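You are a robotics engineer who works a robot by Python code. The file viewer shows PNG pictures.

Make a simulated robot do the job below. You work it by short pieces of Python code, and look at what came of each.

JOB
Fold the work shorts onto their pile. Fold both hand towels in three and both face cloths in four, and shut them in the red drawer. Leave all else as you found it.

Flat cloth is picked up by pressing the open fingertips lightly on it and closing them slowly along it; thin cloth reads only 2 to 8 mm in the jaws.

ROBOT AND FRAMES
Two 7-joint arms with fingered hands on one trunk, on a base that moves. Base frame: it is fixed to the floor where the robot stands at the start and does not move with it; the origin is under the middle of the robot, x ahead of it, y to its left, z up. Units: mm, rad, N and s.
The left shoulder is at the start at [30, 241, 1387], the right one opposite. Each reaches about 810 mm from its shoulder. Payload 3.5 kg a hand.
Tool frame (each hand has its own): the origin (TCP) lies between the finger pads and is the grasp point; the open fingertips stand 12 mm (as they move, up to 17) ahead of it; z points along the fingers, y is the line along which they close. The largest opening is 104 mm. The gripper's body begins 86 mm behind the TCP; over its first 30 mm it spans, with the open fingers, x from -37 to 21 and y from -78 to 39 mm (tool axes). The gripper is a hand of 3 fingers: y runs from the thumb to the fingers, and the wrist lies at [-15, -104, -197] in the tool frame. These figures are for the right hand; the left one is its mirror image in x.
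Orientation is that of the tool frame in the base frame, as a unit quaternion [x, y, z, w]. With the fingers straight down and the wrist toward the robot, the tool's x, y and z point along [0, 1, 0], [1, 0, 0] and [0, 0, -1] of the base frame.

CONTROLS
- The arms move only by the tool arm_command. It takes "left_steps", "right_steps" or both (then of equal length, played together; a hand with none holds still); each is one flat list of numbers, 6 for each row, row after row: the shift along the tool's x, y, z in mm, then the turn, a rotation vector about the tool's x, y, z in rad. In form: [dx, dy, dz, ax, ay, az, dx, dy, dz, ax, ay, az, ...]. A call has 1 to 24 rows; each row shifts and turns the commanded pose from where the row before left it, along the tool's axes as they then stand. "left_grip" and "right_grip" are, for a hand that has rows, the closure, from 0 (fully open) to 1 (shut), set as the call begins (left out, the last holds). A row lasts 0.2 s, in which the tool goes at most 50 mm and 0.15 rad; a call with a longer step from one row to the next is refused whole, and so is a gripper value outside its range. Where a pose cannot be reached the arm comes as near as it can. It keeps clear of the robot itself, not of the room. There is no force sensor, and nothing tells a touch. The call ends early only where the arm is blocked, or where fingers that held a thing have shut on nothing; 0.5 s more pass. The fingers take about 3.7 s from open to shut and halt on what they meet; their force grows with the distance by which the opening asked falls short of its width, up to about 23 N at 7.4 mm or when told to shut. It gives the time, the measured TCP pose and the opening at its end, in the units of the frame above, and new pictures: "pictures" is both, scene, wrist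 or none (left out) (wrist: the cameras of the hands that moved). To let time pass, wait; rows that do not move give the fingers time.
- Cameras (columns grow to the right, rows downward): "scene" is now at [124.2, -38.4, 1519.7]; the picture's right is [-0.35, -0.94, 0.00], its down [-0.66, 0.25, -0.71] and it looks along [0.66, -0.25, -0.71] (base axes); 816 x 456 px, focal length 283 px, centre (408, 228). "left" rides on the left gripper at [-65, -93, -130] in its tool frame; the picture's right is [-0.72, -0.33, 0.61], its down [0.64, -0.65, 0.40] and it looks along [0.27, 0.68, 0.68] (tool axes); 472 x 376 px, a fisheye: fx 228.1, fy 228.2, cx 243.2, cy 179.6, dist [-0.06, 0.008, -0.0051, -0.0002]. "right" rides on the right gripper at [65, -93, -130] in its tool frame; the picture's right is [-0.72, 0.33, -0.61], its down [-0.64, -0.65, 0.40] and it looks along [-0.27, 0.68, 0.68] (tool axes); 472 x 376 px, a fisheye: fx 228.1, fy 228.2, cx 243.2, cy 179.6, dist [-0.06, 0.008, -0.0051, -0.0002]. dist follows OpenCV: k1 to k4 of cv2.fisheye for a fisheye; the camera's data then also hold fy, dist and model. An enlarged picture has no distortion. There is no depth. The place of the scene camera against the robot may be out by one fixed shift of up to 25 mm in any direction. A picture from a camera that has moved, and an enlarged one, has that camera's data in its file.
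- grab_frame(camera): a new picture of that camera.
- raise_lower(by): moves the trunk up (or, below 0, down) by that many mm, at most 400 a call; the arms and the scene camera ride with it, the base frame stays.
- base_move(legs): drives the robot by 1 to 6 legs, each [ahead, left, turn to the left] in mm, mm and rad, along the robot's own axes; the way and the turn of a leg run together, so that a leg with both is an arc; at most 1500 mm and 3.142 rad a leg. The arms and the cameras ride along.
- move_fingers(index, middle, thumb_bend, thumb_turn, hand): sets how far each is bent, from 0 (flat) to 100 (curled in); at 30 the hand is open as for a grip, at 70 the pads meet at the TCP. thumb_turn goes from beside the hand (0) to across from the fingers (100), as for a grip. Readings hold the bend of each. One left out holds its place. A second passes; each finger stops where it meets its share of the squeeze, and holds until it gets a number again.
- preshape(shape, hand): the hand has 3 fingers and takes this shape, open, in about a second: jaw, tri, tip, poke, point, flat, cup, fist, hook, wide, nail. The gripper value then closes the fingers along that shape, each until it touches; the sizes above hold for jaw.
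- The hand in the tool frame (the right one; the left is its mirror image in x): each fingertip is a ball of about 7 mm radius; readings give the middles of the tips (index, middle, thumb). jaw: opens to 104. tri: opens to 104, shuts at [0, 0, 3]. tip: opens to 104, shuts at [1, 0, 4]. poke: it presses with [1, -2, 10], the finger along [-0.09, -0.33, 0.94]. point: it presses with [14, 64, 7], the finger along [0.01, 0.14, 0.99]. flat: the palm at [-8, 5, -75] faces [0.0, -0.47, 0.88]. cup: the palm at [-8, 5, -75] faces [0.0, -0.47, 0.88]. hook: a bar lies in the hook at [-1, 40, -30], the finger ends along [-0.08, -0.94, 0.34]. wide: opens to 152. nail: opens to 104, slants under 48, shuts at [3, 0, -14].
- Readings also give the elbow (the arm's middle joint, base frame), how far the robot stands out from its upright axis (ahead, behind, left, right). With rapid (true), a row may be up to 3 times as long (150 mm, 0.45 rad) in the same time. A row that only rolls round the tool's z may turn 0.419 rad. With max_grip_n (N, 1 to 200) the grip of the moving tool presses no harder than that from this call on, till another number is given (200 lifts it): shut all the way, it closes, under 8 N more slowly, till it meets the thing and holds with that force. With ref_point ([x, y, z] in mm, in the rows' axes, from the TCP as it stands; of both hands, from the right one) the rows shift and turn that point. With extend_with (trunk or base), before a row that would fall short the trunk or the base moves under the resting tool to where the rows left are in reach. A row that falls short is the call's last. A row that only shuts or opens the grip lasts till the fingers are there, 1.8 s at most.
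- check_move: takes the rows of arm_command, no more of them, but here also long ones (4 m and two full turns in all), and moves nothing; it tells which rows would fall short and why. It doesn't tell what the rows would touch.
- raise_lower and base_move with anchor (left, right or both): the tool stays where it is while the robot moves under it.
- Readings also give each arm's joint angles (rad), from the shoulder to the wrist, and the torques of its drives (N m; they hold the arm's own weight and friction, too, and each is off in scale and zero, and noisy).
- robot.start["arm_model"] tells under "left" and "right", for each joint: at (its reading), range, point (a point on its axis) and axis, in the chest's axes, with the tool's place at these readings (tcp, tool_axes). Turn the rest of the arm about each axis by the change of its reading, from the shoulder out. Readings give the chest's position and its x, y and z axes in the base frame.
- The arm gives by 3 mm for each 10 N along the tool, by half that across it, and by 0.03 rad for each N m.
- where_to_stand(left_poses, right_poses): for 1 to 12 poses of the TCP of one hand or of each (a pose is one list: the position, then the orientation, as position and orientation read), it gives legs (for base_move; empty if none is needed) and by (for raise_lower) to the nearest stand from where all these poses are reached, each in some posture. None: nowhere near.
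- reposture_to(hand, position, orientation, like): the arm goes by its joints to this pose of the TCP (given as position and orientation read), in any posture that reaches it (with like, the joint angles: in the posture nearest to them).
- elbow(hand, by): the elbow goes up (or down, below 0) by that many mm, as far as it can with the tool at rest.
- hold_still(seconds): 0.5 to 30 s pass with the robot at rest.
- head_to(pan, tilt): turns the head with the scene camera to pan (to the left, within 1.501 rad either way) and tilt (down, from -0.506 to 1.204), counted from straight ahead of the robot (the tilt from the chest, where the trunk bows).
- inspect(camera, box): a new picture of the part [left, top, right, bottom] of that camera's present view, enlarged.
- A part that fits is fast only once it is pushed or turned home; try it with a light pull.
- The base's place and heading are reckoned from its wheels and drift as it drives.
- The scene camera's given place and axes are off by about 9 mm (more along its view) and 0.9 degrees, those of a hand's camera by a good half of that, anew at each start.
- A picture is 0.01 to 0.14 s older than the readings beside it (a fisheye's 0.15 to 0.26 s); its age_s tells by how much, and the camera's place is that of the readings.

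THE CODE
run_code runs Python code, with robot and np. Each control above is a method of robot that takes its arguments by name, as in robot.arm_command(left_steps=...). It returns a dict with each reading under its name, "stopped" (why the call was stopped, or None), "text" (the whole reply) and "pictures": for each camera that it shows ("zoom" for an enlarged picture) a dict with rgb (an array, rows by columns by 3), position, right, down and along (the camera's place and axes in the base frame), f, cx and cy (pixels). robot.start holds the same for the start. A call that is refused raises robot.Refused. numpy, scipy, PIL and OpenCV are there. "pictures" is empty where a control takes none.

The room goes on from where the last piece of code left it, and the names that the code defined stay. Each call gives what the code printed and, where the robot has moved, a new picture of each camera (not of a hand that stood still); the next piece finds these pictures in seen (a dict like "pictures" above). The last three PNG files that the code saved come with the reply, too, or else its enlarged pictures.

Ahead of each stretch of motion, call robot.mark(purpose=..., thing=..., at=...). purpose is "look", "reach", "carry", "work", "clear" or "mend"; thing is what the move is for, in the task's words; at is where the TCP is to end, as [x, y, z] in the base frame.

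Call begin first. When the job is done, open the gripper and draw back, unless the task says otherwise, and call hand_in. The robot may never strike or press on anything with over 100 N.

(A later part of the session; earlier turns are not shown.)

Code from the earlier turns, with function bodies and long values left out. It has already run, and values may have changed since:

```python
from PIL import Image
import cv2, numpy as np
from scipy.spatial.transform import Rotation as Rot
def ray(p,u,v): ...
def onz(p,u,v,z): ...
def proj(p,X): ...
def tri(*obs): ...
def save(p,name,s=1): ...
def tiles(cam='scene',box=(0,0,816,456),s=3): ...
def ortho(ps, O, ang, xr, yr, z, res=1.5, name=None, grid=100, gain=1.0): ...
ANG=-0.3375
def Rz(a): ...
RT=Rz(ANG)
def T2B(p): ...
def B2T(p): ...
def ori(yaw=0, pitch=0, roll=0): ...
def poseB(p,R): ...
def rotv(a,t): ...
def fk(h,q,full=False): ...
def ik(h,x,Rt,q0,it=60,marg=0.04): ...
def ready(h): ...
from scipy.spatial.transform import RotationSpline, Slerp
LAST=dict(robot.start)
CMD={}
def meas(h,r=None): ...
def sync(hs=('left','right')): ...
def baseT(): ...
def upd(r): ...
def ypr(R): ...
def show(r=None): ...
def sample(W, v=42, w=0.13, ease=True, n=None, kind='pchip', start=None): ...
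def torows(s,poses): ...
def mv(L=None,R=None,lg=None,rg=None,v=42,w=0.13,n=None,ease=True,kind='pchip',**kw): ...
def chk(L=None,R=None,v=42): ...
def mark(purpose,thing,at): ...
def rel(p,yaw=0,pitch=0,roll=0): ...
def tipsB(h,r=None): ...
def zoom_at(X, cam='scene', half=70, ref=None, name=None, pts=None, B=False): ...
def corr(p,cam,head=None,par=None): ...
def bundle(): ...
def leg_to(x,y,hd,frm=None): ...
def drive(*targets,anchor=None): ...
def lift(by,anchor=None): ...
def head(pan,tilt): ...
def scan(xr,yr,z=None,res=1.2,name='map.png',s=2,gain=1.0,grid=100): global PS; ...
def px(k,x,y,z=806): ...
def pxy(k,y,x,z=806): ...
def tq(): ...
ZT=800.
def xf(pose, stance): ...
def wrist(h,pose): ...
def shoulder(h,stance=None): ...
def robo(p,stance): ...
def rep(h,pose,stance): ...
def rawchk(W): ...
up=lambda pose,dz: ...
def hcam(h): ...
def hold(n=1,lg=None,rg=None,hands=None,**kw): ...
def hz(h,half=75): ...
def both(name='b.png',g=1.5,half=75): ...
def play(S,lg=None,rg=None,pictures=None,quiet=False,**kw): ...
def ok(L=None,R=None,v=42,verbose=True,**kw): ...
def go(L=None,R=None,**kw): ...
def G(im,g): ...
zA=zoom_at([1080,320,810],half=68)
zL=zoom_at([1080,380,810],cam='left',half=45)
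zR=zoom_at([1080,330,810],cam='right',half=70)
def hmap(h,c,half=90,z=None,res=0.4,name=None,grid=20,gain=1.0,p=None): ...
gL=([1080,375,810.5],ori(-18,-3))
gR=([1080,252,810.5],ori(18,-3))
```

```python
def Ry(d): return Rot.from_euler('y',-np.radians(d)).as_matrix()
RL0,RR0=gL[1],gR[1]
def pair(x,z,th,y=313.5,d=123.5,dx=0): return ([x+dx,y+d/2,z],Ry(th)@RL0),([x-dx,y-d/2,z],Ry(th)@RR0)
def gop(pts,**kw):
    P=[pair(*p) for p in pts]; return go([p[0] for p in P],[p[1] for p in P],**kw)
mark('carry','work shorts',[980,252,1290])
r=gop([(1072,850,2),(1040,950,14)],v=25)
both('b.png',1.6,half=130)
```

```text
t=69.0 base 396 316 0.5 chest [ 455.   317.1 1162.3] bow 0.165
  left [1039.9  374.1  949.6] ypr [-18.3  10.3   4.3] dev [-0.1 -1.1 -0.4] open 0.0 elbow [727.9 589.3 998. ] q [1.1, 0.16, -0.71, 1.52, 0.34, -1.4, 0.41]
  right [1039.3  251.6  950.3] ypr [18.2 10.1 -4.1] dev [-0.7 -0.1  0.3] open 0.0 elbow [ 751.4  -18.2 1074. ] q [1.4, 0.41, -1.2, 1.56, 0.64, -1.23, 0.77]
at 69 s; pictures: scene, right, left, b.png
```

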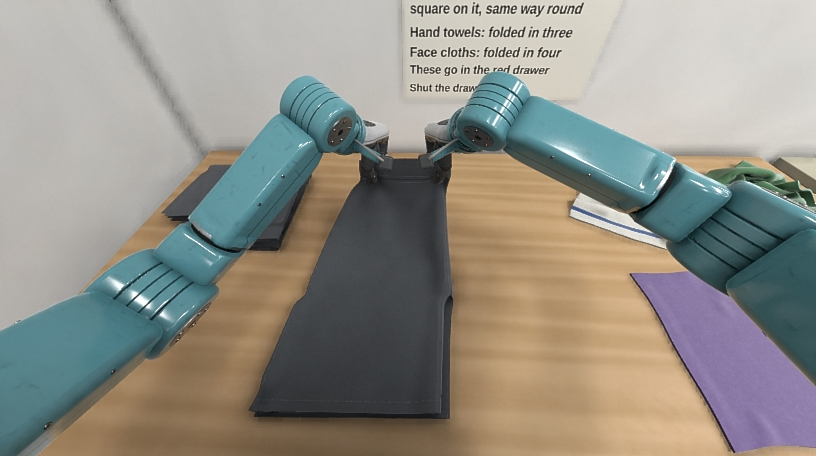

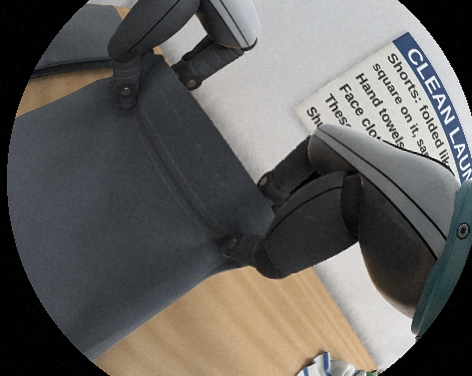

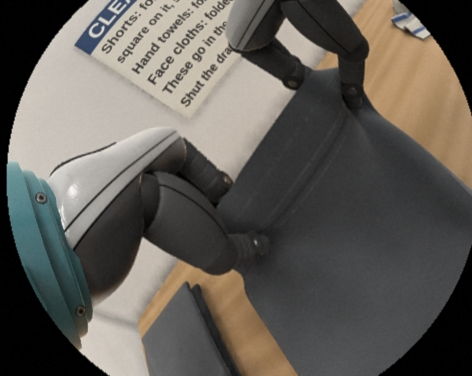

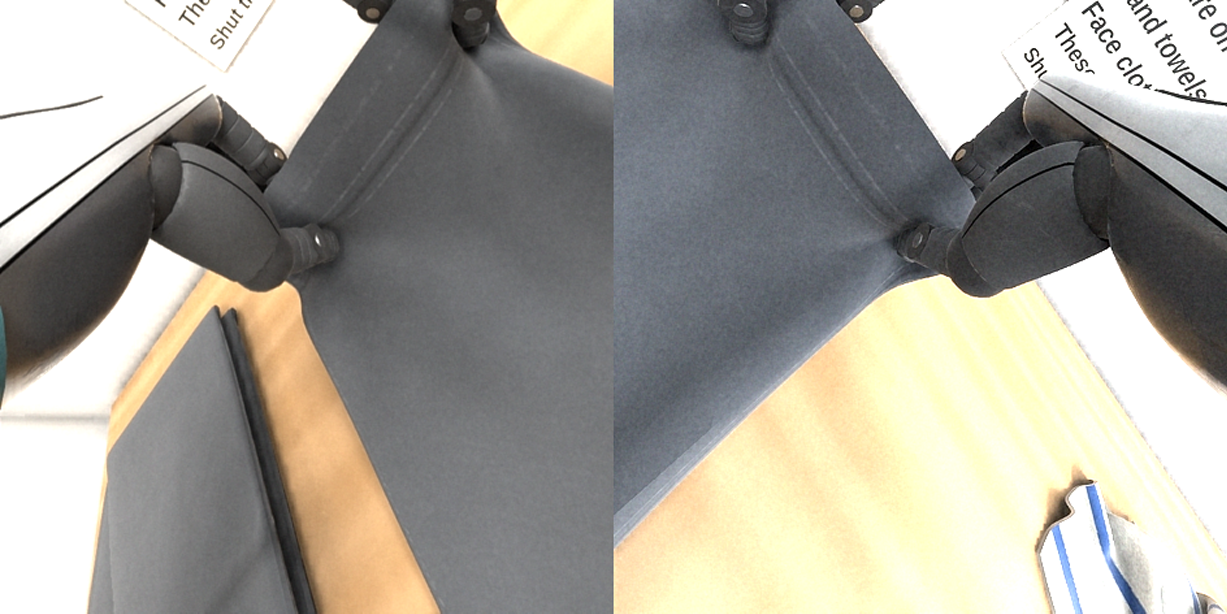

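```python
PL1=hcam('left');PR1=hcam('right')
save(np.hstack([hmap('left',(1100,700),220,z=z,gain=1.6,res=0.7,grid=50,p=PL1) for z in (830,845)]),'a.png')
SD=(400,545,0)
Y=674.5
path=[pair(990,1150,35),pair(965,1290,50)]
lay=[pair(985,1285,50,Y),pair(1085,1205,52,Y),pair(1195,1095,55,Y),pair(1100,980,50,Y),pair(1015,870,45,Y)]
print(ok([p[0] for p in path]+[xf(p[0],SD) for p in lay],[p[1] for p in path]+[xf(p[1],SD) for p in lay]))
```

```text
True
at 69 s; pictures: scene, a.png
```

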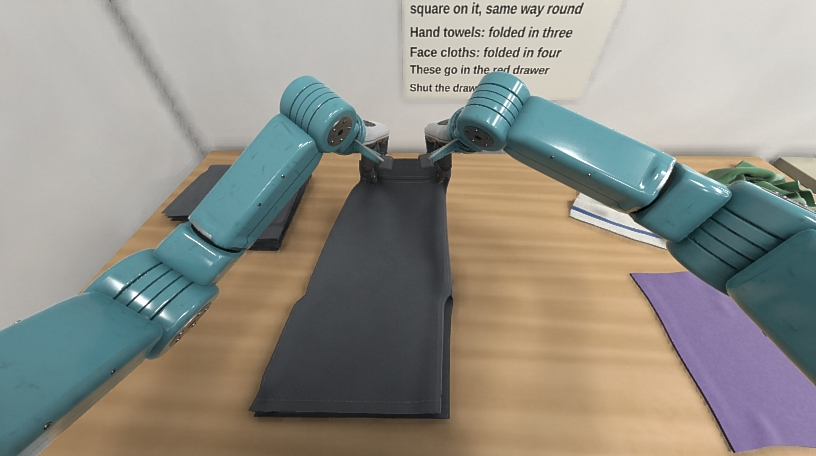

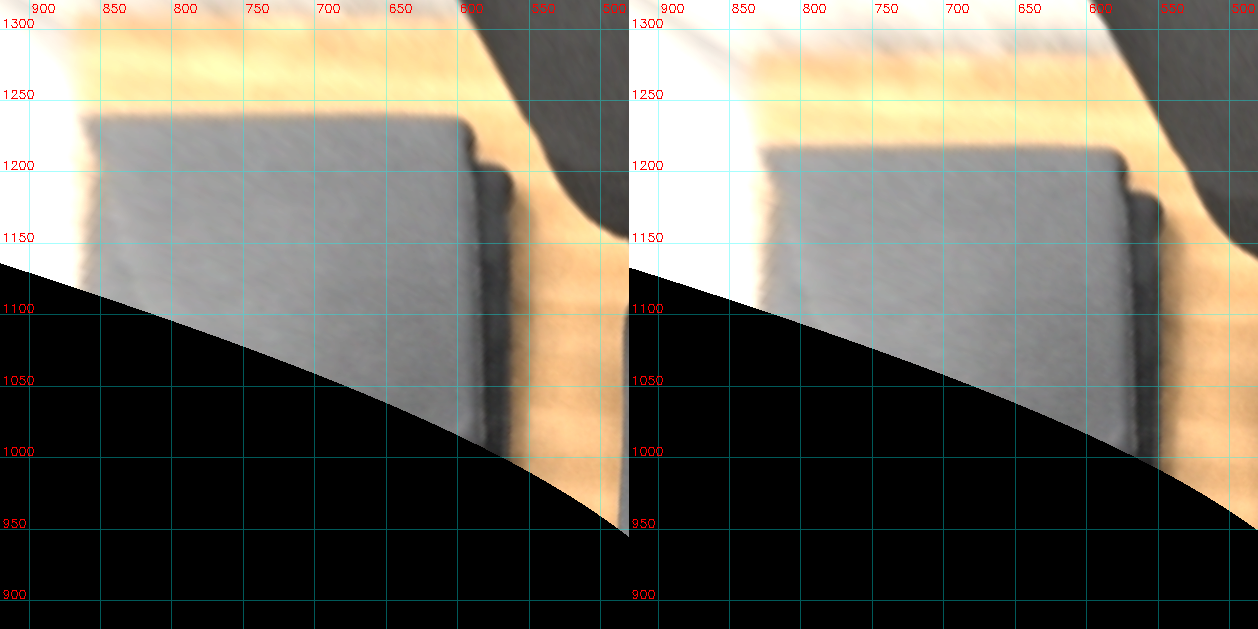

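```python
mark('carry','work shorts',[975,613,1285])
gop([(990,1130,33),(965,1285,50)],v=32,quiet=True)
r=drive(SD)
both('b.png',1.6,half=130)
```

```text
t=73.8 base 404 546 -0.2 chest [ 461.4  545.1 1163.5] bow 0.164
  left [ 973.4  594.8 1284.3] ypr [-26.3  43.8  19.2] dev [0. 0. 0.] open 0.0 elbow [ 782.3  829.9 1144. ] q [1.61, 0.22, -0.72, 1.97, 0.3, -1.7, 0.53]
  right [ 971.1  471.8 1285.6] ypr [ 24.8  44.2 -19.3] dev [0. 0. 0.] open 0.0 elbow [ 755.1  188.7 1209. ] q [1.85, 0.46, -1.01, 2.0, 0.53, -1.56, 0.83]
at 74 s; pictures: scene, right, left, b.png
```

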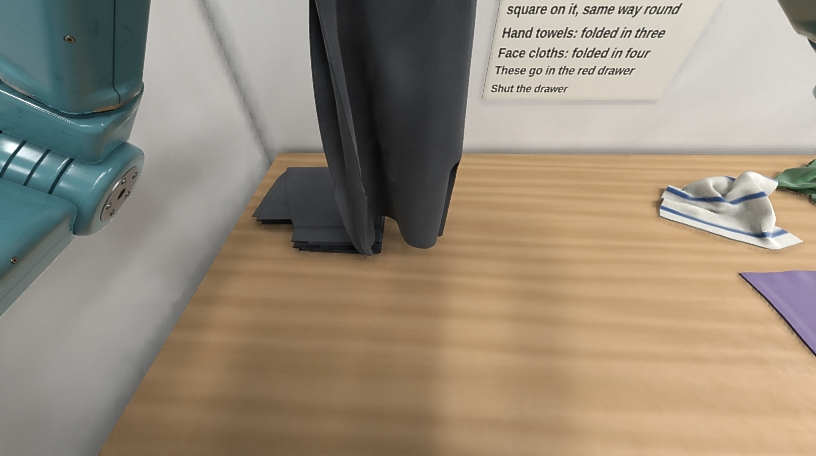

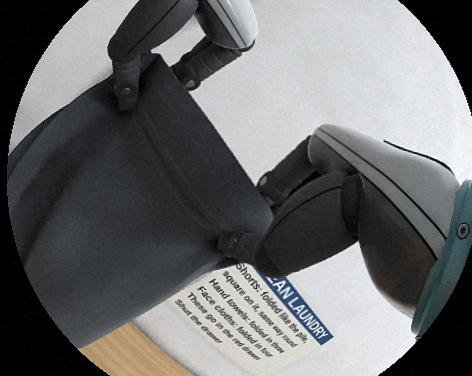

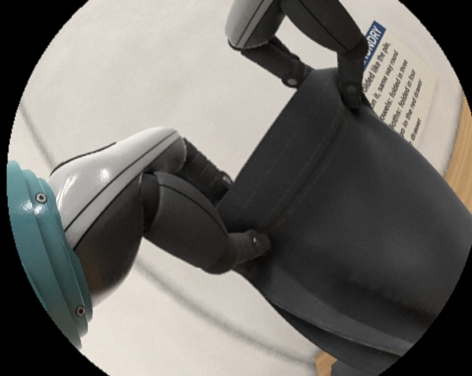

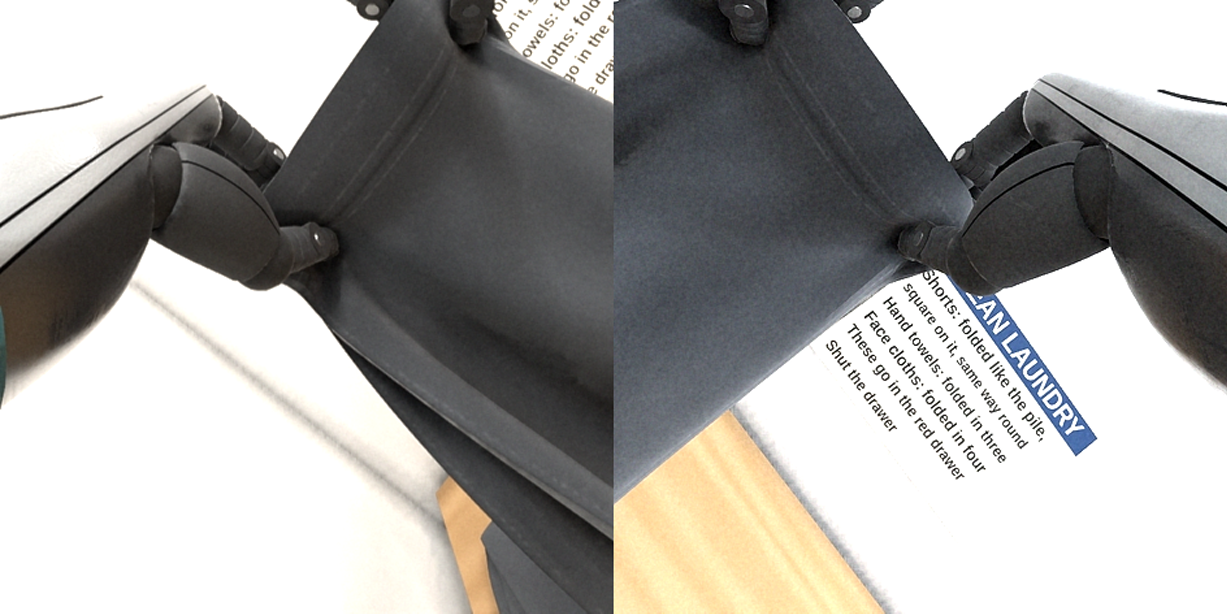

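```python
z=robot.inspect(camera='scene',box=[250,110,510,270])['pictures']['zoom'];save(G(z['rgb'],2.0),'a.png',1.5)
z=robot.inspect(camera='scene',box=[200,0,600,270])['pictures']['zoom'];save(G(z['rgb'],2.0),'b.png',1.5)
```

```text
at 76 s; pictures: a.png, b.png
```

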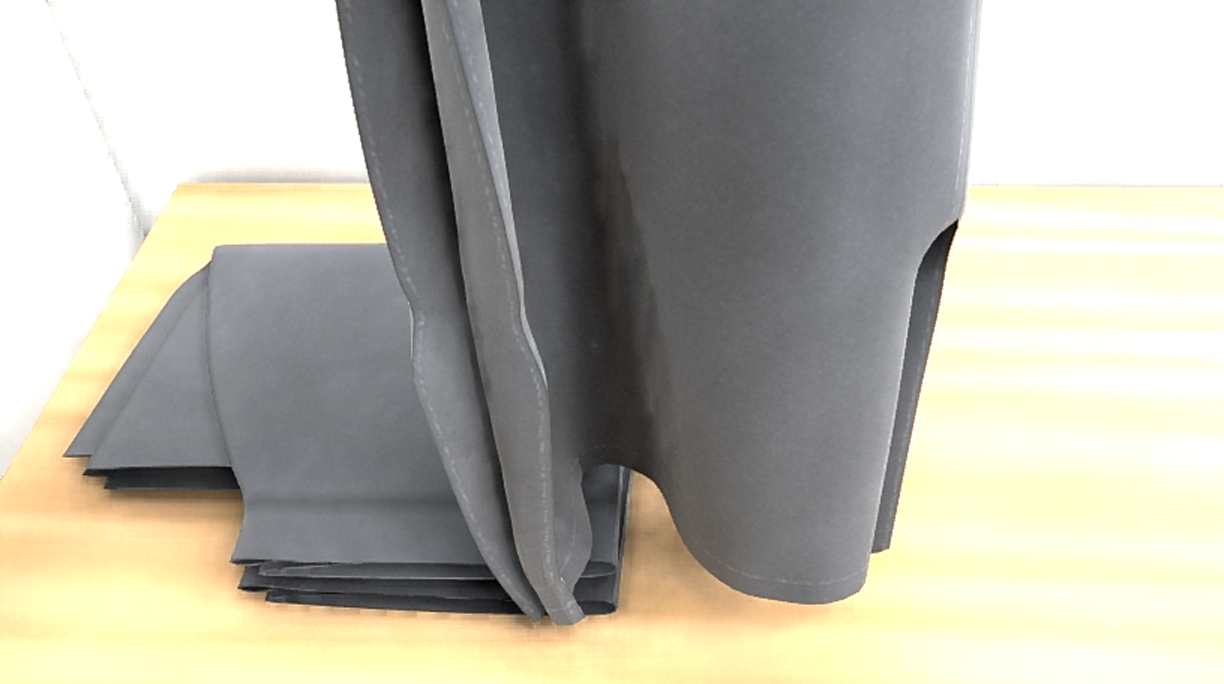

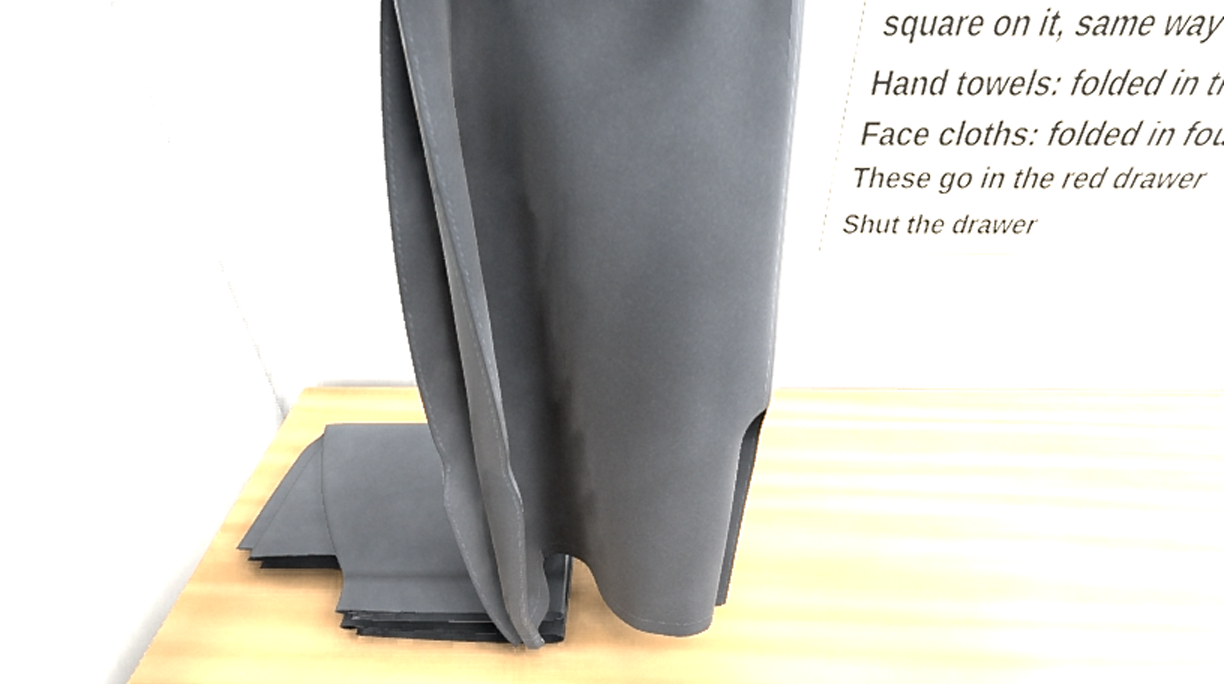

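```python
s=corr(robot.grab_frame(camera='scene')['pictures']['scene'],'scene')
for uv in [(205,30),(250,118),(271,158)]:
    o,d=ray(s,*uv);o=B2T(o);d=RT.T@d;print(o+d*(1362-o[0])/d[0])
def Rx(d): return Rot.from_euler('x',np.radians(d)).as_matrix()
def pair(x,z,th,y=313.5,roll=0,yaw=0,d=123.5):
    Q=Rz(np.radians(yaw))@Rx(-roll);c=np.array([x,y,z],float)
    return (c+Q@[0,d/2,0],Q@Ry(th)@RL0),(c-Q@[0,d/2,0],Q@Ry(th)@RR0)
mark('mend','work shorts',[930,490,1320])
r=gop([(930,1305,42,550,14)],v=15)
z=robot.inspect(camera='scene',box=[200,0,600,300])['pictures']['zoom'];save(G(z['rgb'],2.0),'b.png',1.5)
```

```text
[1362.   994.4 1125.1]
[1362.   975.4  916.2]
[1362.   961.7  785.3]
t=77.2 base 404 546 -0.2 chest [ 461.4  545.1 1163.4] bow 0.164
  left [ 929.8  608.8 1289.6] ypr [-11.6  40.9  -2.5] dev [-0.2 -1.1 -0.5] open 0.0 elbow [ 780.6  837.8 1148. ] q [1.62, 0.23, -0.59, 2.08, 0.46, -1.86, 0.75]
  right [ 929.7  490.2 1319.6] ypr [ 31.2  30.3 -30. ] dev [-0.3  0.1 -0.3] open 0.0 elbow [ 751.9  234.2 1272. ] q [2.07, 0.31, -1.01, 1.84, 0.78, -1.78, 0.63]
at 77 s; pictures: scene, right, left, b.png
```

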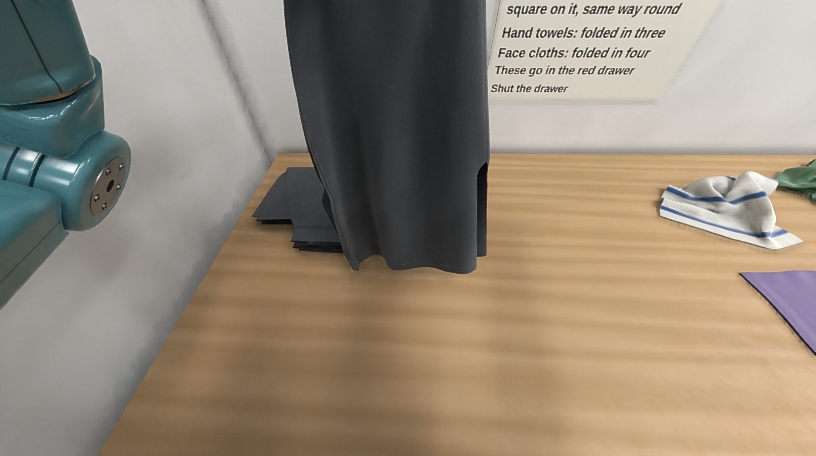

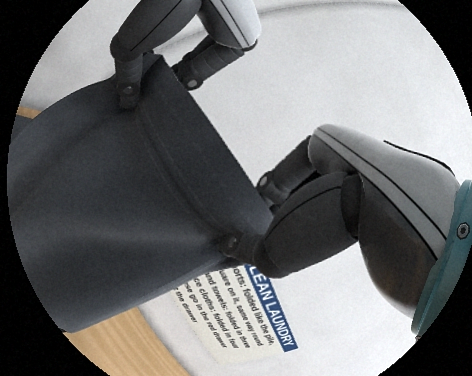

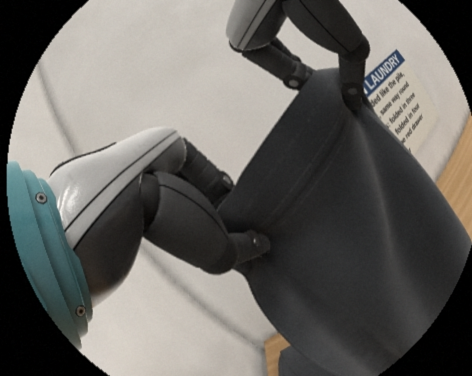

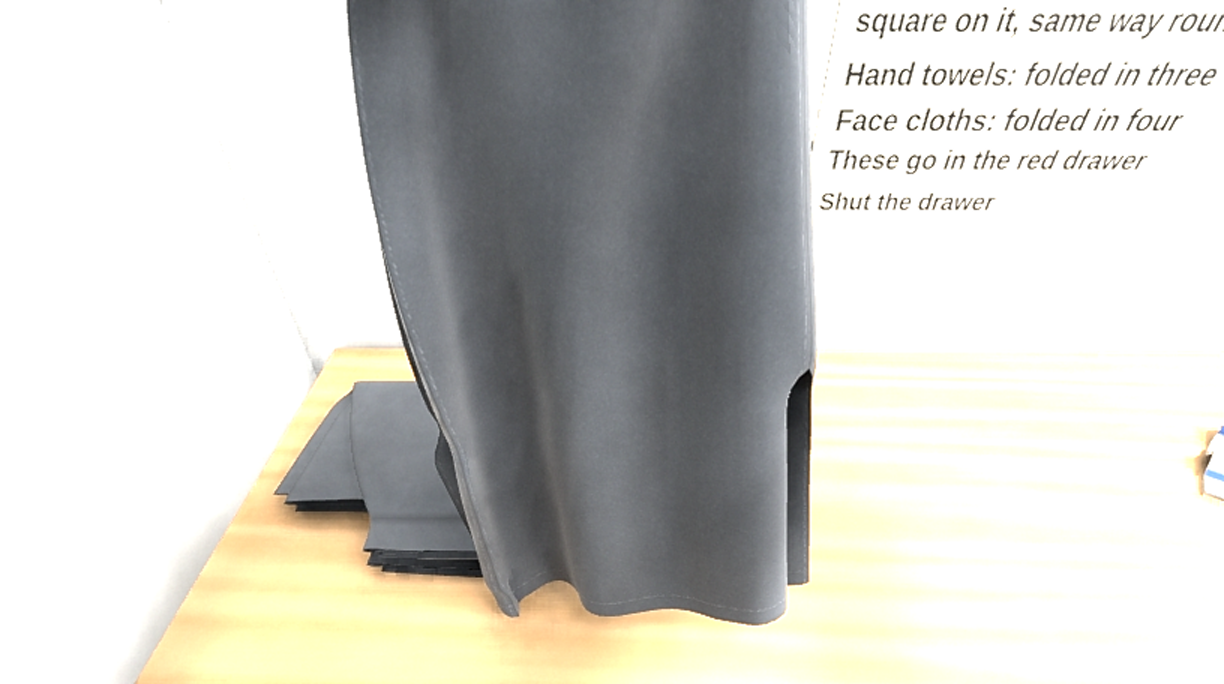

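```python
def swivel(h,q):
    x,R,P,A=fk(h,np.array(q),True);s,e,w=P[1],P[3],P[5]
    u=(w-s)/np.linalg.norm(w-s);d=np.array([0,0,-1.]);d-=u*(d@u);d/=np.linalg.norm(d);o=np.cross(u,d)*(1 if h=='left' else -1)
    v=(e-s)-u*((e-s)@u);return np.degrees(np.arctan2(v@o,v@d)),np.linalg.norm(v),np.round(w)
for q in [[0.01,-0.02,-1.06,1.61,-0.6,-1.31,1.12],[0.34,0.54,-0.36,2.33,0.44,-1.72,0.5],[0.35,0.57,-0.33,2.51,0.42,-1.78,0.55],[0.32,0.81,-0.27,2.11,1.21,-1.34,-0.55],[-0.02,0.88,-0.16,2.38,1.11,-1.23,-0.46],[1.03,0.62,-0.34,1.14,0.99,-1.32,-0.46],[0.96,0.46,-0.18,1.24,1.01,-0.88,-0.5],[0.62,0.57,0.02,1.17,1.51,-0.96,-1.13],[0.96,0.4,-0.56,1.79,0.61,-1.6,0.35],[1.18,-0.03,-0.7,0.75,0.46,-1.05,0.18],[1.1,0.16,-0.71,1.52,0.34,-1.4,0.41],[1.61,0.22,-0.72,1.97,0.3,-1.7,0.53],[1.62,0.23,-0.59,2.08,0.46,-1.86,0.75]]: print(swivel('left',q))
z=robot.inspect(camera='scene',box=[130,0,400,260])['pictures']['zoom'];save(z,'a.png',1.5)
zw=robot.inspect(camera='scene',box=[0,220,420,456])['pictures']['zoom'];save(zw,'b.png',1.2)
```

```text
(np.float64(-0.09089839439481617), np.float64(188.7360522540963), array([ 174.,  -34., -312.]))
(np.float64(36.12638600362703), np.float64(254.04161463341526), array([293., 232., -70.]))
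(np.float64(36.80296971304765), np.float64(265.2293610662896), array([252., 232., -40.]))
(np.float64(50.5455833063204), np.float64(237.32539150330464), array([335., 321., -86.]))
(np.float64(56.192395412283695), np.float64(257.37359767995844), array([ 256.,  309., -111.]))
(np.float64(34.57718807202492), np.float64(132.04248456468298), array([505., 425.,   5.]))
(np.float64(23.374232875993926), np.float64(144.8247061909589), array([506., 381.,  -1.]))
(np.float64(26.31346278909119), np.float64(135.8967894501793), array([ 455.,  481., -138.]))
(np.float64(38.7811664686857), np.float64(207.7783940925387), array([424., 195.,  34.]))
(np.float64(36.12275294145398), np.float64(79.34864237889227), array([559.,  98., -59.]))
(np.float64(39.6139773192986), np.float64(178.5919519505454), array([456.,  99.,  38.]))
(np.float64(57.19416789941015), np.float64(225.13901962418768), array([268.,  98., 233.]))
(np.float64(52.109967203605585), np.float64(234.825699684713), array([230., 129., 248.]))
at 80 s; pictures: a.png, b.png
```

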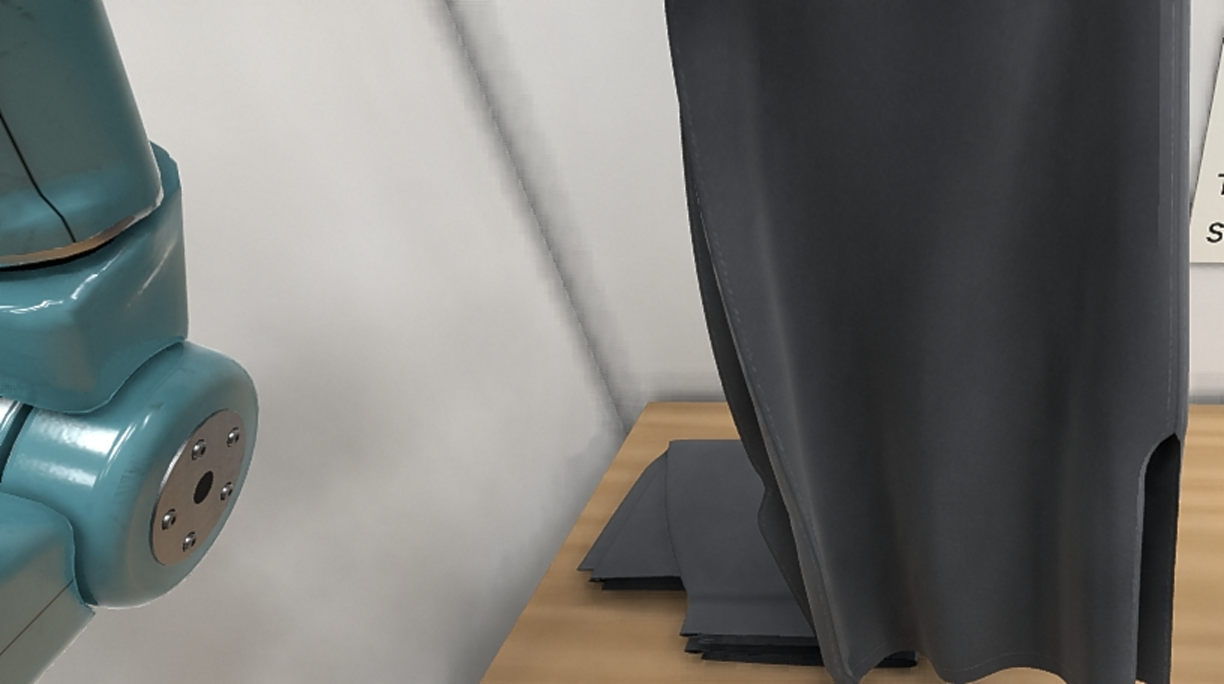

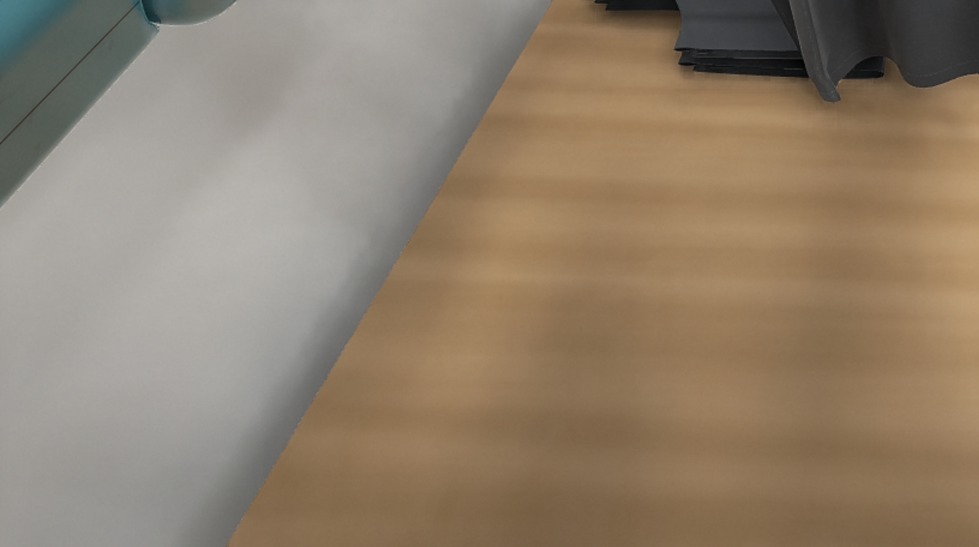

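```python
zc_=corr(z,'scene')
for uv in [(447,0),(540,225),(625,428)]:
    o,d=ray(zc_,uv[0]/1.5,uv[1]/1.5);o=B2T(o);d=RT.T@d;print(o+d*(1365-o[0])/d[0])
def chestTF(stance=None):
    bx,by,a=baseT();c=B2T(LAST['chest position']);C=RT.T@np.array(LAST['chest axes']).T
    if stance is None:return c,C
    Q=Rz(np.radians(stance[2])-a);return Q@(c-[bx,by,0])+[stance[0],stance[1],0],Q@C
def simarm(h,poses,stance=None,q=None,pr=True,step=8):
    c,C=chestTF(stance);q=np.array(q if q is not None else LAST[h+'_joint angles'])
    x,R=fk(h,q);prev=(c+C@x,C@R);out=[]
    for p,R in poses:
        sl=Slerp([0,1],Rot.from_matrix(np.array([prev[1],R])))
        for s in np.linspace(0,1,step+1)[1:]:
            q,e=ik(h,C.T@(prev[0]+s*(np.array(p)-prev[0])-c),C.T@sl(s).as_matrix(),q,marg=0.0)
        prev=(np.array(p,float),R);x,_,P,A=fk(h,q,True)
        if pr:print(h[0],np.round(p),'err %.0f'%e,'elbow',np.round(c+C@P[3]),'wrist',np.round(c+C@P[5]),'sw %.0f'%swivel(h,q)[0],np.round(q,2).tolist())
    return q
simarm('left',[CMD['left']],q=[1.61,0.22,-0.72,1.97,0.3,-1.7,0.53]);print(LAST['left_joint angles'])
PL=[(905,1295,38,715,14),(935,1225,42,700,10),(1010,1150,48,685,5),(1110,1110,52,676,0),(1200,1100,55,675,0),(1110,980,50,675,0),(1020,870,45,675,0)]
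for S in [None,(410,470,10),(410,490,8)]:
    print(S)
    for i,h in enumerate(('left','right')): simarm(h,[pair(*p)[i] for p in PL],S)
```

```text
[1365.   973.8 1178.8]
[1365.   974.  1002.5]
[1365.   972.8  765.9]
l [ 930.  610. 1290.] err 0 elbow [ 783.  825. 1140.] wrist [ 732.  675. 1371.] sw 48 [1.59, 0.19, -0.54, 2.08, 0.41, -1.89, 0.69]
[1.616, 0.234, -0.588, 2.08, 0.456, -1.862, 0.752]
None
l [ 905.  775. 1280.] err 0 elbow [ 736.  945. 1114.] wrist [ 713.  843. 1374.] sw 19 [1.44, 0.58, -0.14, 2.18, 0.86, -1.88, 0.52]
l [ 935.  761. 1214.] err 0 elbow [ 714.  948. 1051.] wrist [ 736.  820. 1299.] sw 29 [1.18, 0.59, -0.2, 2.3, 0.67, -1.68, 0.47]
l [1010.  747. 1145.] err 0 elbow [690. 935. 997.] wrist [ 803.  796. 1213.] sw 36 [0.97, 0.55, -0.33, 2.16, 0.38, -1.29, 0.35]
l [1110.  738. 1110.] err 0 elbow [711. 903. 999.] wrist [ 898.  781. 1168.] sw 36 [1.03, 0.45, -0.46, 1.75, 0.25, -0.93, 0.22]
l [1200.  737. 1100.] err 0 elbow [ 745.  866. 1032.] wrist [ 985.  780. 1147.] sw 34 [1.19, 0.32, -0.52, 1.26, 0.26, -0.59, 0.13]
l [1110.  737.  980.] err 0 elbow [665. 891. 942.] wrist [ 900.  780. 1045.] sw 34 [0.77, 0.4, -0.44, 1.67, 0.09, -0.67, 0.25]
l [1020.  737.  870.] err 0 elbow [570. 898. 893.] wrist [817. 780. 953.] sw 32 [0.38, 0.42, -0.39, 1.86, -0.07, -0.61, 0.32]
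r [ 905.  655. 1310.] err 0 elbow [ 733.  388. 1303.] wrist [ 714.  639. 1425.] sw 101 [2.2, -0.2, -1.11, 1.37, 0.72, -1.79, 0.75]
r [ 935.  639. 1236.] err 0 elbow [ 766.  348. 1250.] wrist [ 737.  613. 1336.] sw 97 [2.01, -0.06, -1.24, 1.64, 0.56, -1.73, 0.92]
r [1010.  623. 1155.] err 0 elbow [ 781.  311. 1186.] wrist [ 803.  587. 1231.] sw 93 [1.81, 0.06, -1.41, 1.66, 0.28, -1.47, 1.07]
r [1110.  614. 1110.] err 0 elbow [ 782.  317. 1148.] wrist [ 898.  571. 1168.] sw 89 [1.69, 0.05, -1.47, 1.3, 0.07, -1.08, 1.19]
r [1200.  613. 1100.] err 0 elbow [ 769.  392. 1147.] wrist [ 985.  570. 1147.] sw 89 [1.68, -0.21, -1.49, 0.6, -0.02, -0.62, 1.24]
r [1110.  613.  980.] err 0 elbow [ 771.  324. 1079.] wrist [ 900.  570. 1045.] sw 86 [1.46, 0.02, -1.56, 1.2, -0.17, -1.0, 1.36]
r [1020.  613.  870.] err 0 elbow [ 747.  307. 1018.] wrist [817. 570. 953.] sw 84 [1.26, 0.08, -1.67, 1.43, -0.31, -1.2, 1.47]
(410, 470, 10)
l [ 905.  775. 1280.] err 0 elbow [ 669.  916. 1107.] wrist [ 713.  843. 1374.] sw 19 [1.42, 0.56, -0.15, 1.99, 0.96, -1.68, 0.35]
l [ 935.  761. 1214.] err 0 elbow [ 652.  909. 1048.] wrist [ 736.  820. 1299.] sw 26 [1.18, 0.55, -0.19, 2.1, 0.79, -1.49, 0.29]
l [1010.  747. 1145.] err 0 elbow [644. 882. 999.] wrist [ 803.  796. 1213.] sw 31 [1.01, 0.46, -0.32, 1.97, 0.55, -1.13, 0.14]
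l [1110.  738. 1110.] err 0 elbow [ 676.  845. 1010.] wrist [ 898.  781. 1168.] sw 32 [1.11, 0.33, -0.45, 1.53, 0.46, -0.79, -0.04]
l [1200.  737. 1100.] err 0 elbow [ 719.  808. 1066.] wrist [ 985.  780. 1147.] sw 34 [1.34, 0.19, -0.56, 0.93, 0.65, -0.42, -0.27]
l [1110.  737.  980.] err 0 elbow [640. 832. 957.] wrist [ 900.  780. 1045.] sw 31 [0.88, 0.3, -0.46, 1.44, 0.41, -0.54, -0.1]
l [1020.  737.  870.] err 0 elbow [548. 838. 901.] wrist [817. 780. 953.] sw 31 [0.51, 0.37, -0.4, 1.68, 0.31, -0.5, -0.05]
r [ 905.  655. 1310.] err 0 elbow [ 750.  388. 1307.] wrist [ 714.  639. 1425.] sw 103 [2.23, -0.26, -1.16, 1.21, 0.68, -1.85, 0.78]
r [ 935.  639. 1236.] err 0 elbow [ 794.  350. 1256.] wrist [ 737.  613. 1336.] sw 99 [2.04, -0.1, -1.28, 1.53, 0.54, -1.82, 0.97]
r [1010.  623. 1155.] err 0 elbow [ 821.  309. 1196.] wrist [ 803.  587. 1231.] sw 96 [1.84, 0.05, -1.46, 1.61, 0.29, -1.6, 1.14]
r [1110.  614. 1110.] err 0 elbow [ 824.  301. 1159.] wrist [ 898.  571. 1168.] sw 93 [1.73, 0.08, -1.53, 1.32, 0.09, -1.24, 1.26]
r [1200.  613. 1100.] err 0 elbow [ 810.  352. 1151.] wrist [ 986.  570. 1147.] sw 93 [1.7, -0.09, -1.56, 0.73, 0.01, -0.82, 1.3]
r [1110.  613.  980.] err 0 elbow [ 815.  307. 1091.] wrist [ 900.  570. 1045.] sw 91 [1.51, 0.06, -1.64, 1.22, -0.11, -1.17, 1.44]
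r [1020.  613.  870.] err 0 elbow [ 795.  302. 1032.] wrist [817. 570. 953.] sw 89 [1.31, 0.06, -1.74, 1.39, -0.22, -1.37, 1.56]
(410, 490, 8)
l [ 905.  775. 1280.] err 0 elbow [ 685.  926. 1108.] wrist [ 713.  843. 1374.] sw 19 [1.43, 0.55, -0.15, 2.04, 0.93, -1.72, 0.4]
l [ 935.  761. 1214.] err 0 elbow [ 667.  922. 1048.] wrist [ 736.  820. 1299.] sw 27 [1.18, 0.55, -0.2, 2.16, 0.76, -1.53, 0.34]
l [1010.  747. 1145.] err 0 elbow [654. 897. 998.] wrist [ 803.  796. 1213.] sw 32 [1.0, 0.48, -0.33, 2.02, 0.5, -1.17, 0.2]
l [1110.  738. 1110.] err 0 elbow [ 684.  861. 1007.] wrist [ 898.  781. 1168.] sw 33 [1.09, 0.35, -0.46, 1.59, 0.4, -0.82, 0.04]
l [1200.  737. 1100.] err 0 elbow [ 725.  824. 1055.] wrist [ 985.  780. 1147.] sw 34 [1.3, 0.21, -0.55, 1.02, 0.51, -0.46, -0.14]
l [1110.  737.  980.] err 0 elbow [645. 848. 953.] wrist [ 900.  780. 1045.] sw 31 [0.86, 0.32, -0.46, 1.5, 0.31, -0.57, 0.0]
l [1020.  737.  870.] err 0 elbow [552. 853. 898.] wrist [817. 780. 953.] sw 31 [0.48, 0.38, -0.41, 1.73, 0.2, -0.52, 0.05]
r [ 905.  655. 1310.] err 0 elbow [ 752.  388. 1306.] wrist [ 714.  639. 1425.] sw 103 [2.23, -0.23, -1.15, 1.28, 0.69, -1.85, 0.78]
r [ 935.  639. 1236.] err 0 elbow [ 792.  350. 1255.] wrist [ 737.  613. 1336.] sw 99 [2.03, -0.08, -1.27, 1.58, 0.55, -1.81, 0.97]
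r [1010.  623. 1155.] err 0 elbow [ 816.  309. 1194.] wrist [ 803.  587. 1231.] sw 95 [1.84, 0.07, -1.45, 1.64, 0.29, -1.58, 1.13]
r [1110.  614. 1110.] err 0 elbow [ 819.  303. 1157.] wrist [ 898.  571. 1168.] sw 92 [1.72, 0.09, -1.52, 1.35, 0.09, -1.22, 1.24]
r [1200.  613. 1100.] err 0 elbow [ 807.  354. 1150.] wrist [ 986.  570. 1147.] sw 92 [1.7, -0.08, -1.54, 0.77, 0.0, -0.81, 1.29]
r [1110.  613.  980.] err 0 elbow [ 809.  309. 1089.] wrist [ 900.  570. 1045.] sw 90 [1.5, 0.07, -1.62, 1.25, -0.12, -1.15, 1.42]
r [1020.  613.  870.] err 0 elbow [ 789.  302. 1029.] wrist [817. 570. 953.] sw 88 [1.3, 0.08, -1.72, 1.43, -0.25, -1.35, 1.54]
at 80 s; pictures: none, as the robot has not moved
```

```python
PL=[(915,1295,38,700,14),(945,1225,42,695,10),(1015,1150,48,685,5),(1110,1110,52,676,0),(1210,1090,57,675,0),(1110,980,50,675,0),(1020,870,45,675,0)]
for S in [(405,450,12),(408,430,14),(408,410,17)]:
    print(S)
    for i,h in enumerate(('left','right')): simarm(h,[pair(*p)[i] for p in PL],S,pr=(h=='left'))
    print(ok([xf(pair(*p)[0],S) for p in PL],[xf(pair(*p)[1],S) for p in PL]))
```

```text
(405, 450, 12)
l [ 915.  760. 1280.] err 0 elbow [ 657.  896. 1110.] wrist [ 723.  828. 1374.] sw 21 [1.44, 0.52, -0.21, 1.9, 0.94, -1.61, 0.3]
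l [ 945.  756. 1214.] err 0 elbow [ 639.  892. 1053.] wrist [ 746.  815. 1299.] sw 27 [1.21, 0.52, -0.23, 2.0, 0.81, -1.42, 0.23]
l [1015.  747. 1145.] err 0 elbow [ 632.  867. 1007.] wrist [ 808.  796. 1213.] sw 31 [1.05, 0.45, -0.34, 1.86, 0.6, -1.07, 0.08]
l [1110.  738. 1110.] err 0 elbow [ 666.  830. 1019.] wrist [ 898.  781. 1168.] sw 32 [1.15, 0.31, -0.46, 1.44, 0.54, -0.74, -0.11]
l [1210.  737. 1090.] err 0 elbow [ 716.  783. 1097.] wrist [ 994.  780. 1129.] sw 42 [1.46, 0.14, -0.73, 0.63, 1.19, -0.22, -0.7]
l [1110.  737.  980.] err 0 elbow [634. 819. 969.] wrist [ 900.  780. 1045.] sw 32 [0.94, 0.29, -0.49, 1.34, 0.52, -0.49, -0.18]
l [1020.  737.  870.] err 0 elbow [544. 826. 909.] wrist [817. 780. 953.] sw 32 [0.57, 0.38, -0.43, 1.6, 0.42, -0.46, -0.14]
True
(408, 430, 14)
l [ 915.  760. 1280.] err 0 elbow [ 645.  884. 1111.] wrist [ 723.  828. 1374.] sw 21 [1.44, 0.52, -0.2, 1.85, 0.97, -1.58, 0.25]
l [ 945.  756. 1214.] err 0 elbow [ 629.  879. 1054.] wrist [ 746.  815. 1299.] sw 26 [1.22, 0.52, -0.23, 1.95, 0.84, -1.39, 0.18]
l [1015.  747. 1145.] err 0 elbow [ 625.  852. 1009.] wrist [ 808.  796. 1213.] sw 30 [1.07, 0.43, -0.33, 1.81, 0.65, -1.05, 0.02]
l [1110.  738. 1110.] err 0 elbow [ 661.  815. 1024.] wrist [ 898.  781. 1168.] sw 31 [1.17, 0.29, -0.45, 1.38, 0.61, -0.72, -0.2]
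l [1210.  737. 1090.] err 0 elbow [ 716.  752. 1111.] wrist [ 994.  780. 1129.] sw 32 [1.49, 0.05, -0.56, 0.46, 1.51, -0.27, -1.2]
l [1110.  737.  980.] err 0 elbow [630. 809. 977.] wrist [ 900.  780. 1045.] sw 34 [0.98, 0.3, -0.52, 1.29, 0.62, -0.46, -0.26]
l [1020.  737.  870.] err 0 elbow [542. 817. 916.] wrist [817. 780. 953.] sw 34 [0.61, 0.39, -0.46, 1.56, 0.52, -0.44, -0.21]
True
(408, 410, 17)
l [ 915.  760. 1280.] err 0 elbow [ 628.  870. 1114.] wrist [ 723.  828. 1374.] sw 21 [1.46, 0.49, -0.23, 1.77, 1.0, -1.53, 0.19]
l [ 945.  756. 1214.] err 0 elbow [ 613.  864. 1058.] wrist [ 746.  815. 1299.] sw 26 [1.25, 0.49, -0.25, 1.86, 0.88, -1.34, 0.11]
l [1015.  747. 1145.] err 0 elbow [ 614.  835. 1015.] wrist [ 808.  796. 1213.] sw 29 [1.1, 0.4, -0.35, 1.73, 0.71, -1.01, -0.06]
l [1110.  738. 1110.] err 0 elbow [ 653.  797. 1035.] wrist [ 898.  781. 1168.] sw 30 [1.21, 0.24, -0.47, 1.27, 0.7, -0.67, -0.3]
l [1210.  737. 1090.] err 13 elbow [ 708.  722. 1132.] wrist [ 983.  771. 1126.] sw 19 [1.55, -0.06, -0.33, 0.27, 1.66, -0.32, -1.6]
l [1110.  737.  980.] err 57 elbow [ 700.  746. 1120.] wrist [ 955.  827. 1038.] sw -172 [1.51, 0.0, -0.14, 0.03, 1.74, -0.62, -1.9]
l [1020.  737.  870.] err 92 elbow [ 670.  774. 1047.] wrist [891. 866. 903.] sw 175 [1.26, 0.1, 0.12, 0.03, 1.71, -0.89, -2.17]
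24 rows: left hand would fall short: row 15 (row 15: the arm is stretched; short by 11.0 mm and 0.017 rad; another posture of the arm reaches the last pose; with extend_with the robot looks for a place from which the rows are in reach)

False
at 82 s; pictures: scene
```

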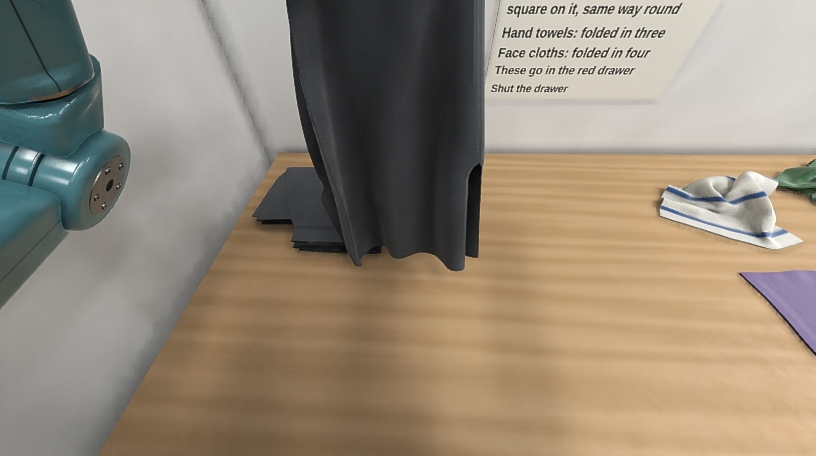

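```python
mark('carry','work shorts',[945,633,1236])
drive((405,440,13))
gop([(905,1300,38,650,14),(905,1285,38,695,14)],v=22)
head(0.2,0.8)
z=robot.inspect(camera='scene',box=[230,100,610,340])['pictures']['zoom'];save(G(z['rgb'],1.8),'b.png',1.5)
```

```text
t=83.3 base 405 437 12.7 chest [ 461.2  449.8 1163.4] bow 0.164
  left [ 902.8  618.6 1289.8] ypr [ 1.4 40.9 -2.3] dev [0. 0. 0.] open 0.0 elbow [ 705.2  808.1 1148. ] q [1.62, 0.24, -0.59, 2.08, 0.46, -1.86, 0.75]
  right [ 929.4  502.8 1319.6] ypr [ 44.3  30.4 -29.9] dev [0. 0. 0.] open 0.0 elbow [ 814.5  212.7 1272. ] q [2.07, 0.31, -1.01, 1.84, 0.78, -1.78, 0.63]
t=85.4 base 405 437 12.7 chest [ 460.7  449.5 1164.5] bow 0.163
  left [ 904.8  754.7 1270.2] ypr [-12.3  37.3  -3.2] dev [-0.2 -0.3  0.1] open 0.0 elbow [ 646.4  888.  1099. ] q [1.39, 0.52, -0.18, 1.94, 0.95, -1.61, 0.29]
  right [ 904.3  636.1 1300.3] ypr [ 29.1  26.8 -28. ] dev [-0.7  1.   0.4] open 0.0 elbow [ 728.9  348.  1353. ] q [2.45, -0.18, -1.5, 1.23, 1.04, -1.67, 0.97]
at 87 s; pictures: scene, right, left, b.png
```

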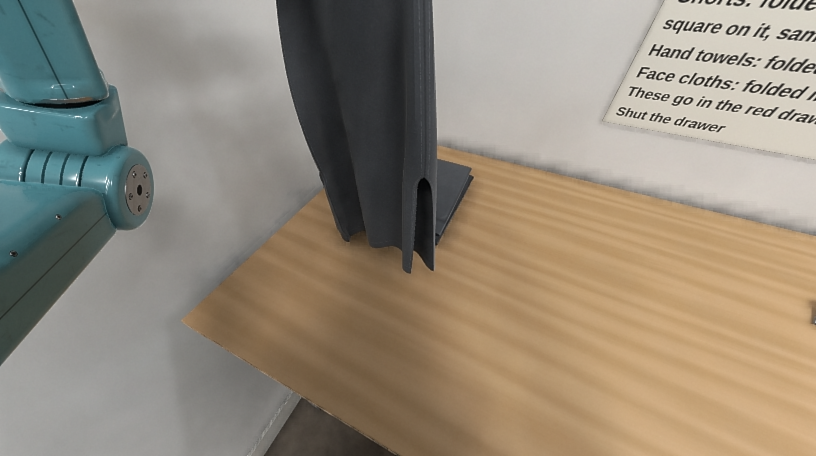

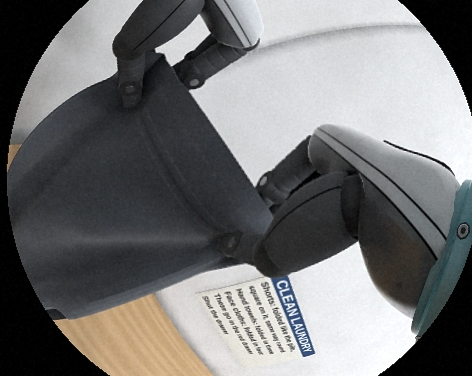

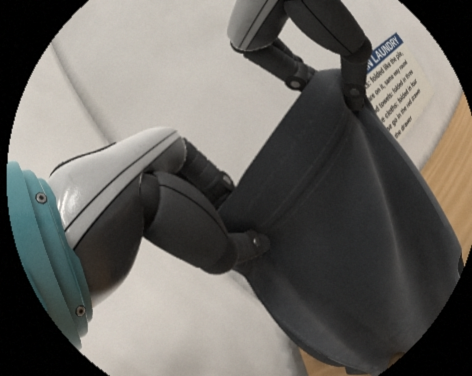

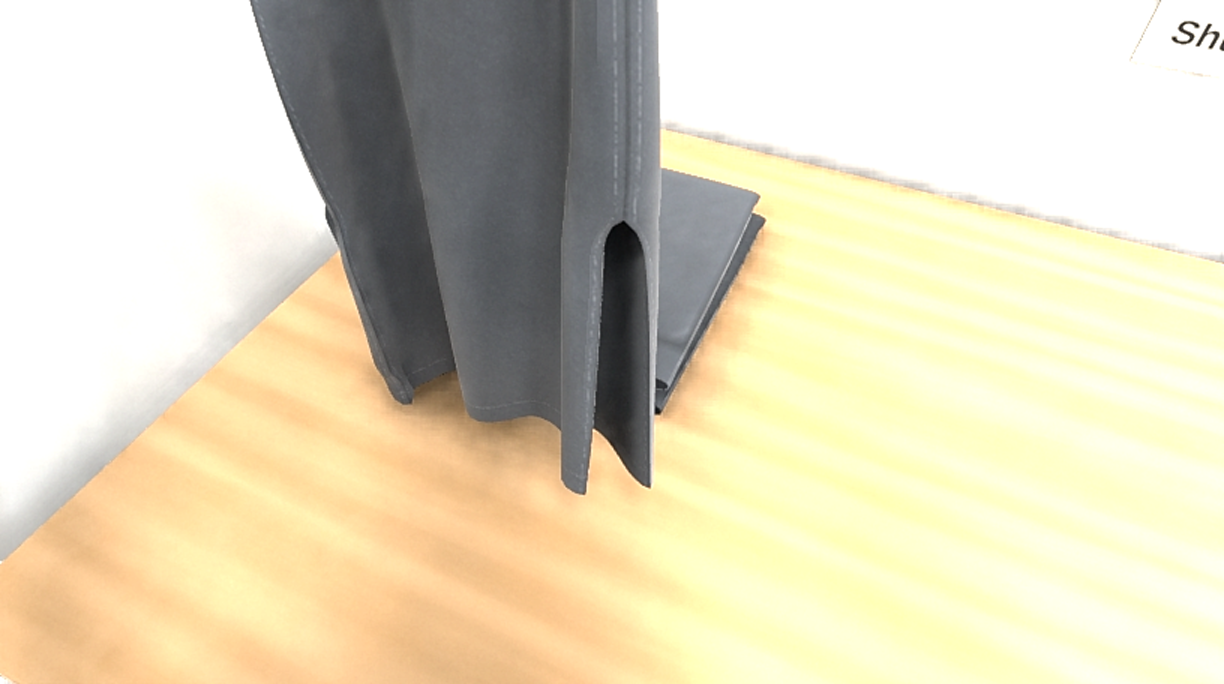

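```python
gop([(912,1255,39,693,11),(950,1210,43,688,6),(1020,1145,48,680,2)],v=18)
z=robot.inspect(camera='scene',box=[230,100,610,340])['pictures']['zoom'];save(G(z['rgb'],1.8),'b.png',1.5)
```

```text
t=90.9 base 405 437 12.7 chest [ 461.1  449.8 1163.6] bow 0.164
  left [1020.1  742.1 1142.2] ypr [-22.9  43.   15.6] dev [ 0.1  0.3 -0.6] open 0.0 elbow [ 631.4  855.3 1011. ] q [1.07, 0.43, -0.36, 1.82, 0.6, -1.06, 0.02]
  right [1019.9  619.2 1147.7] ypr [ 26.2  41.1 -20.4] dev [-0.1  1.   0.5] open 0.0 elbow [ 810.3  300.2 1253. ] q [2.06, 0.04, -1.75, 1.52, 0.49, -1.47, 1.43]
at 91 s; pictures: scene, right, left, b.png
```

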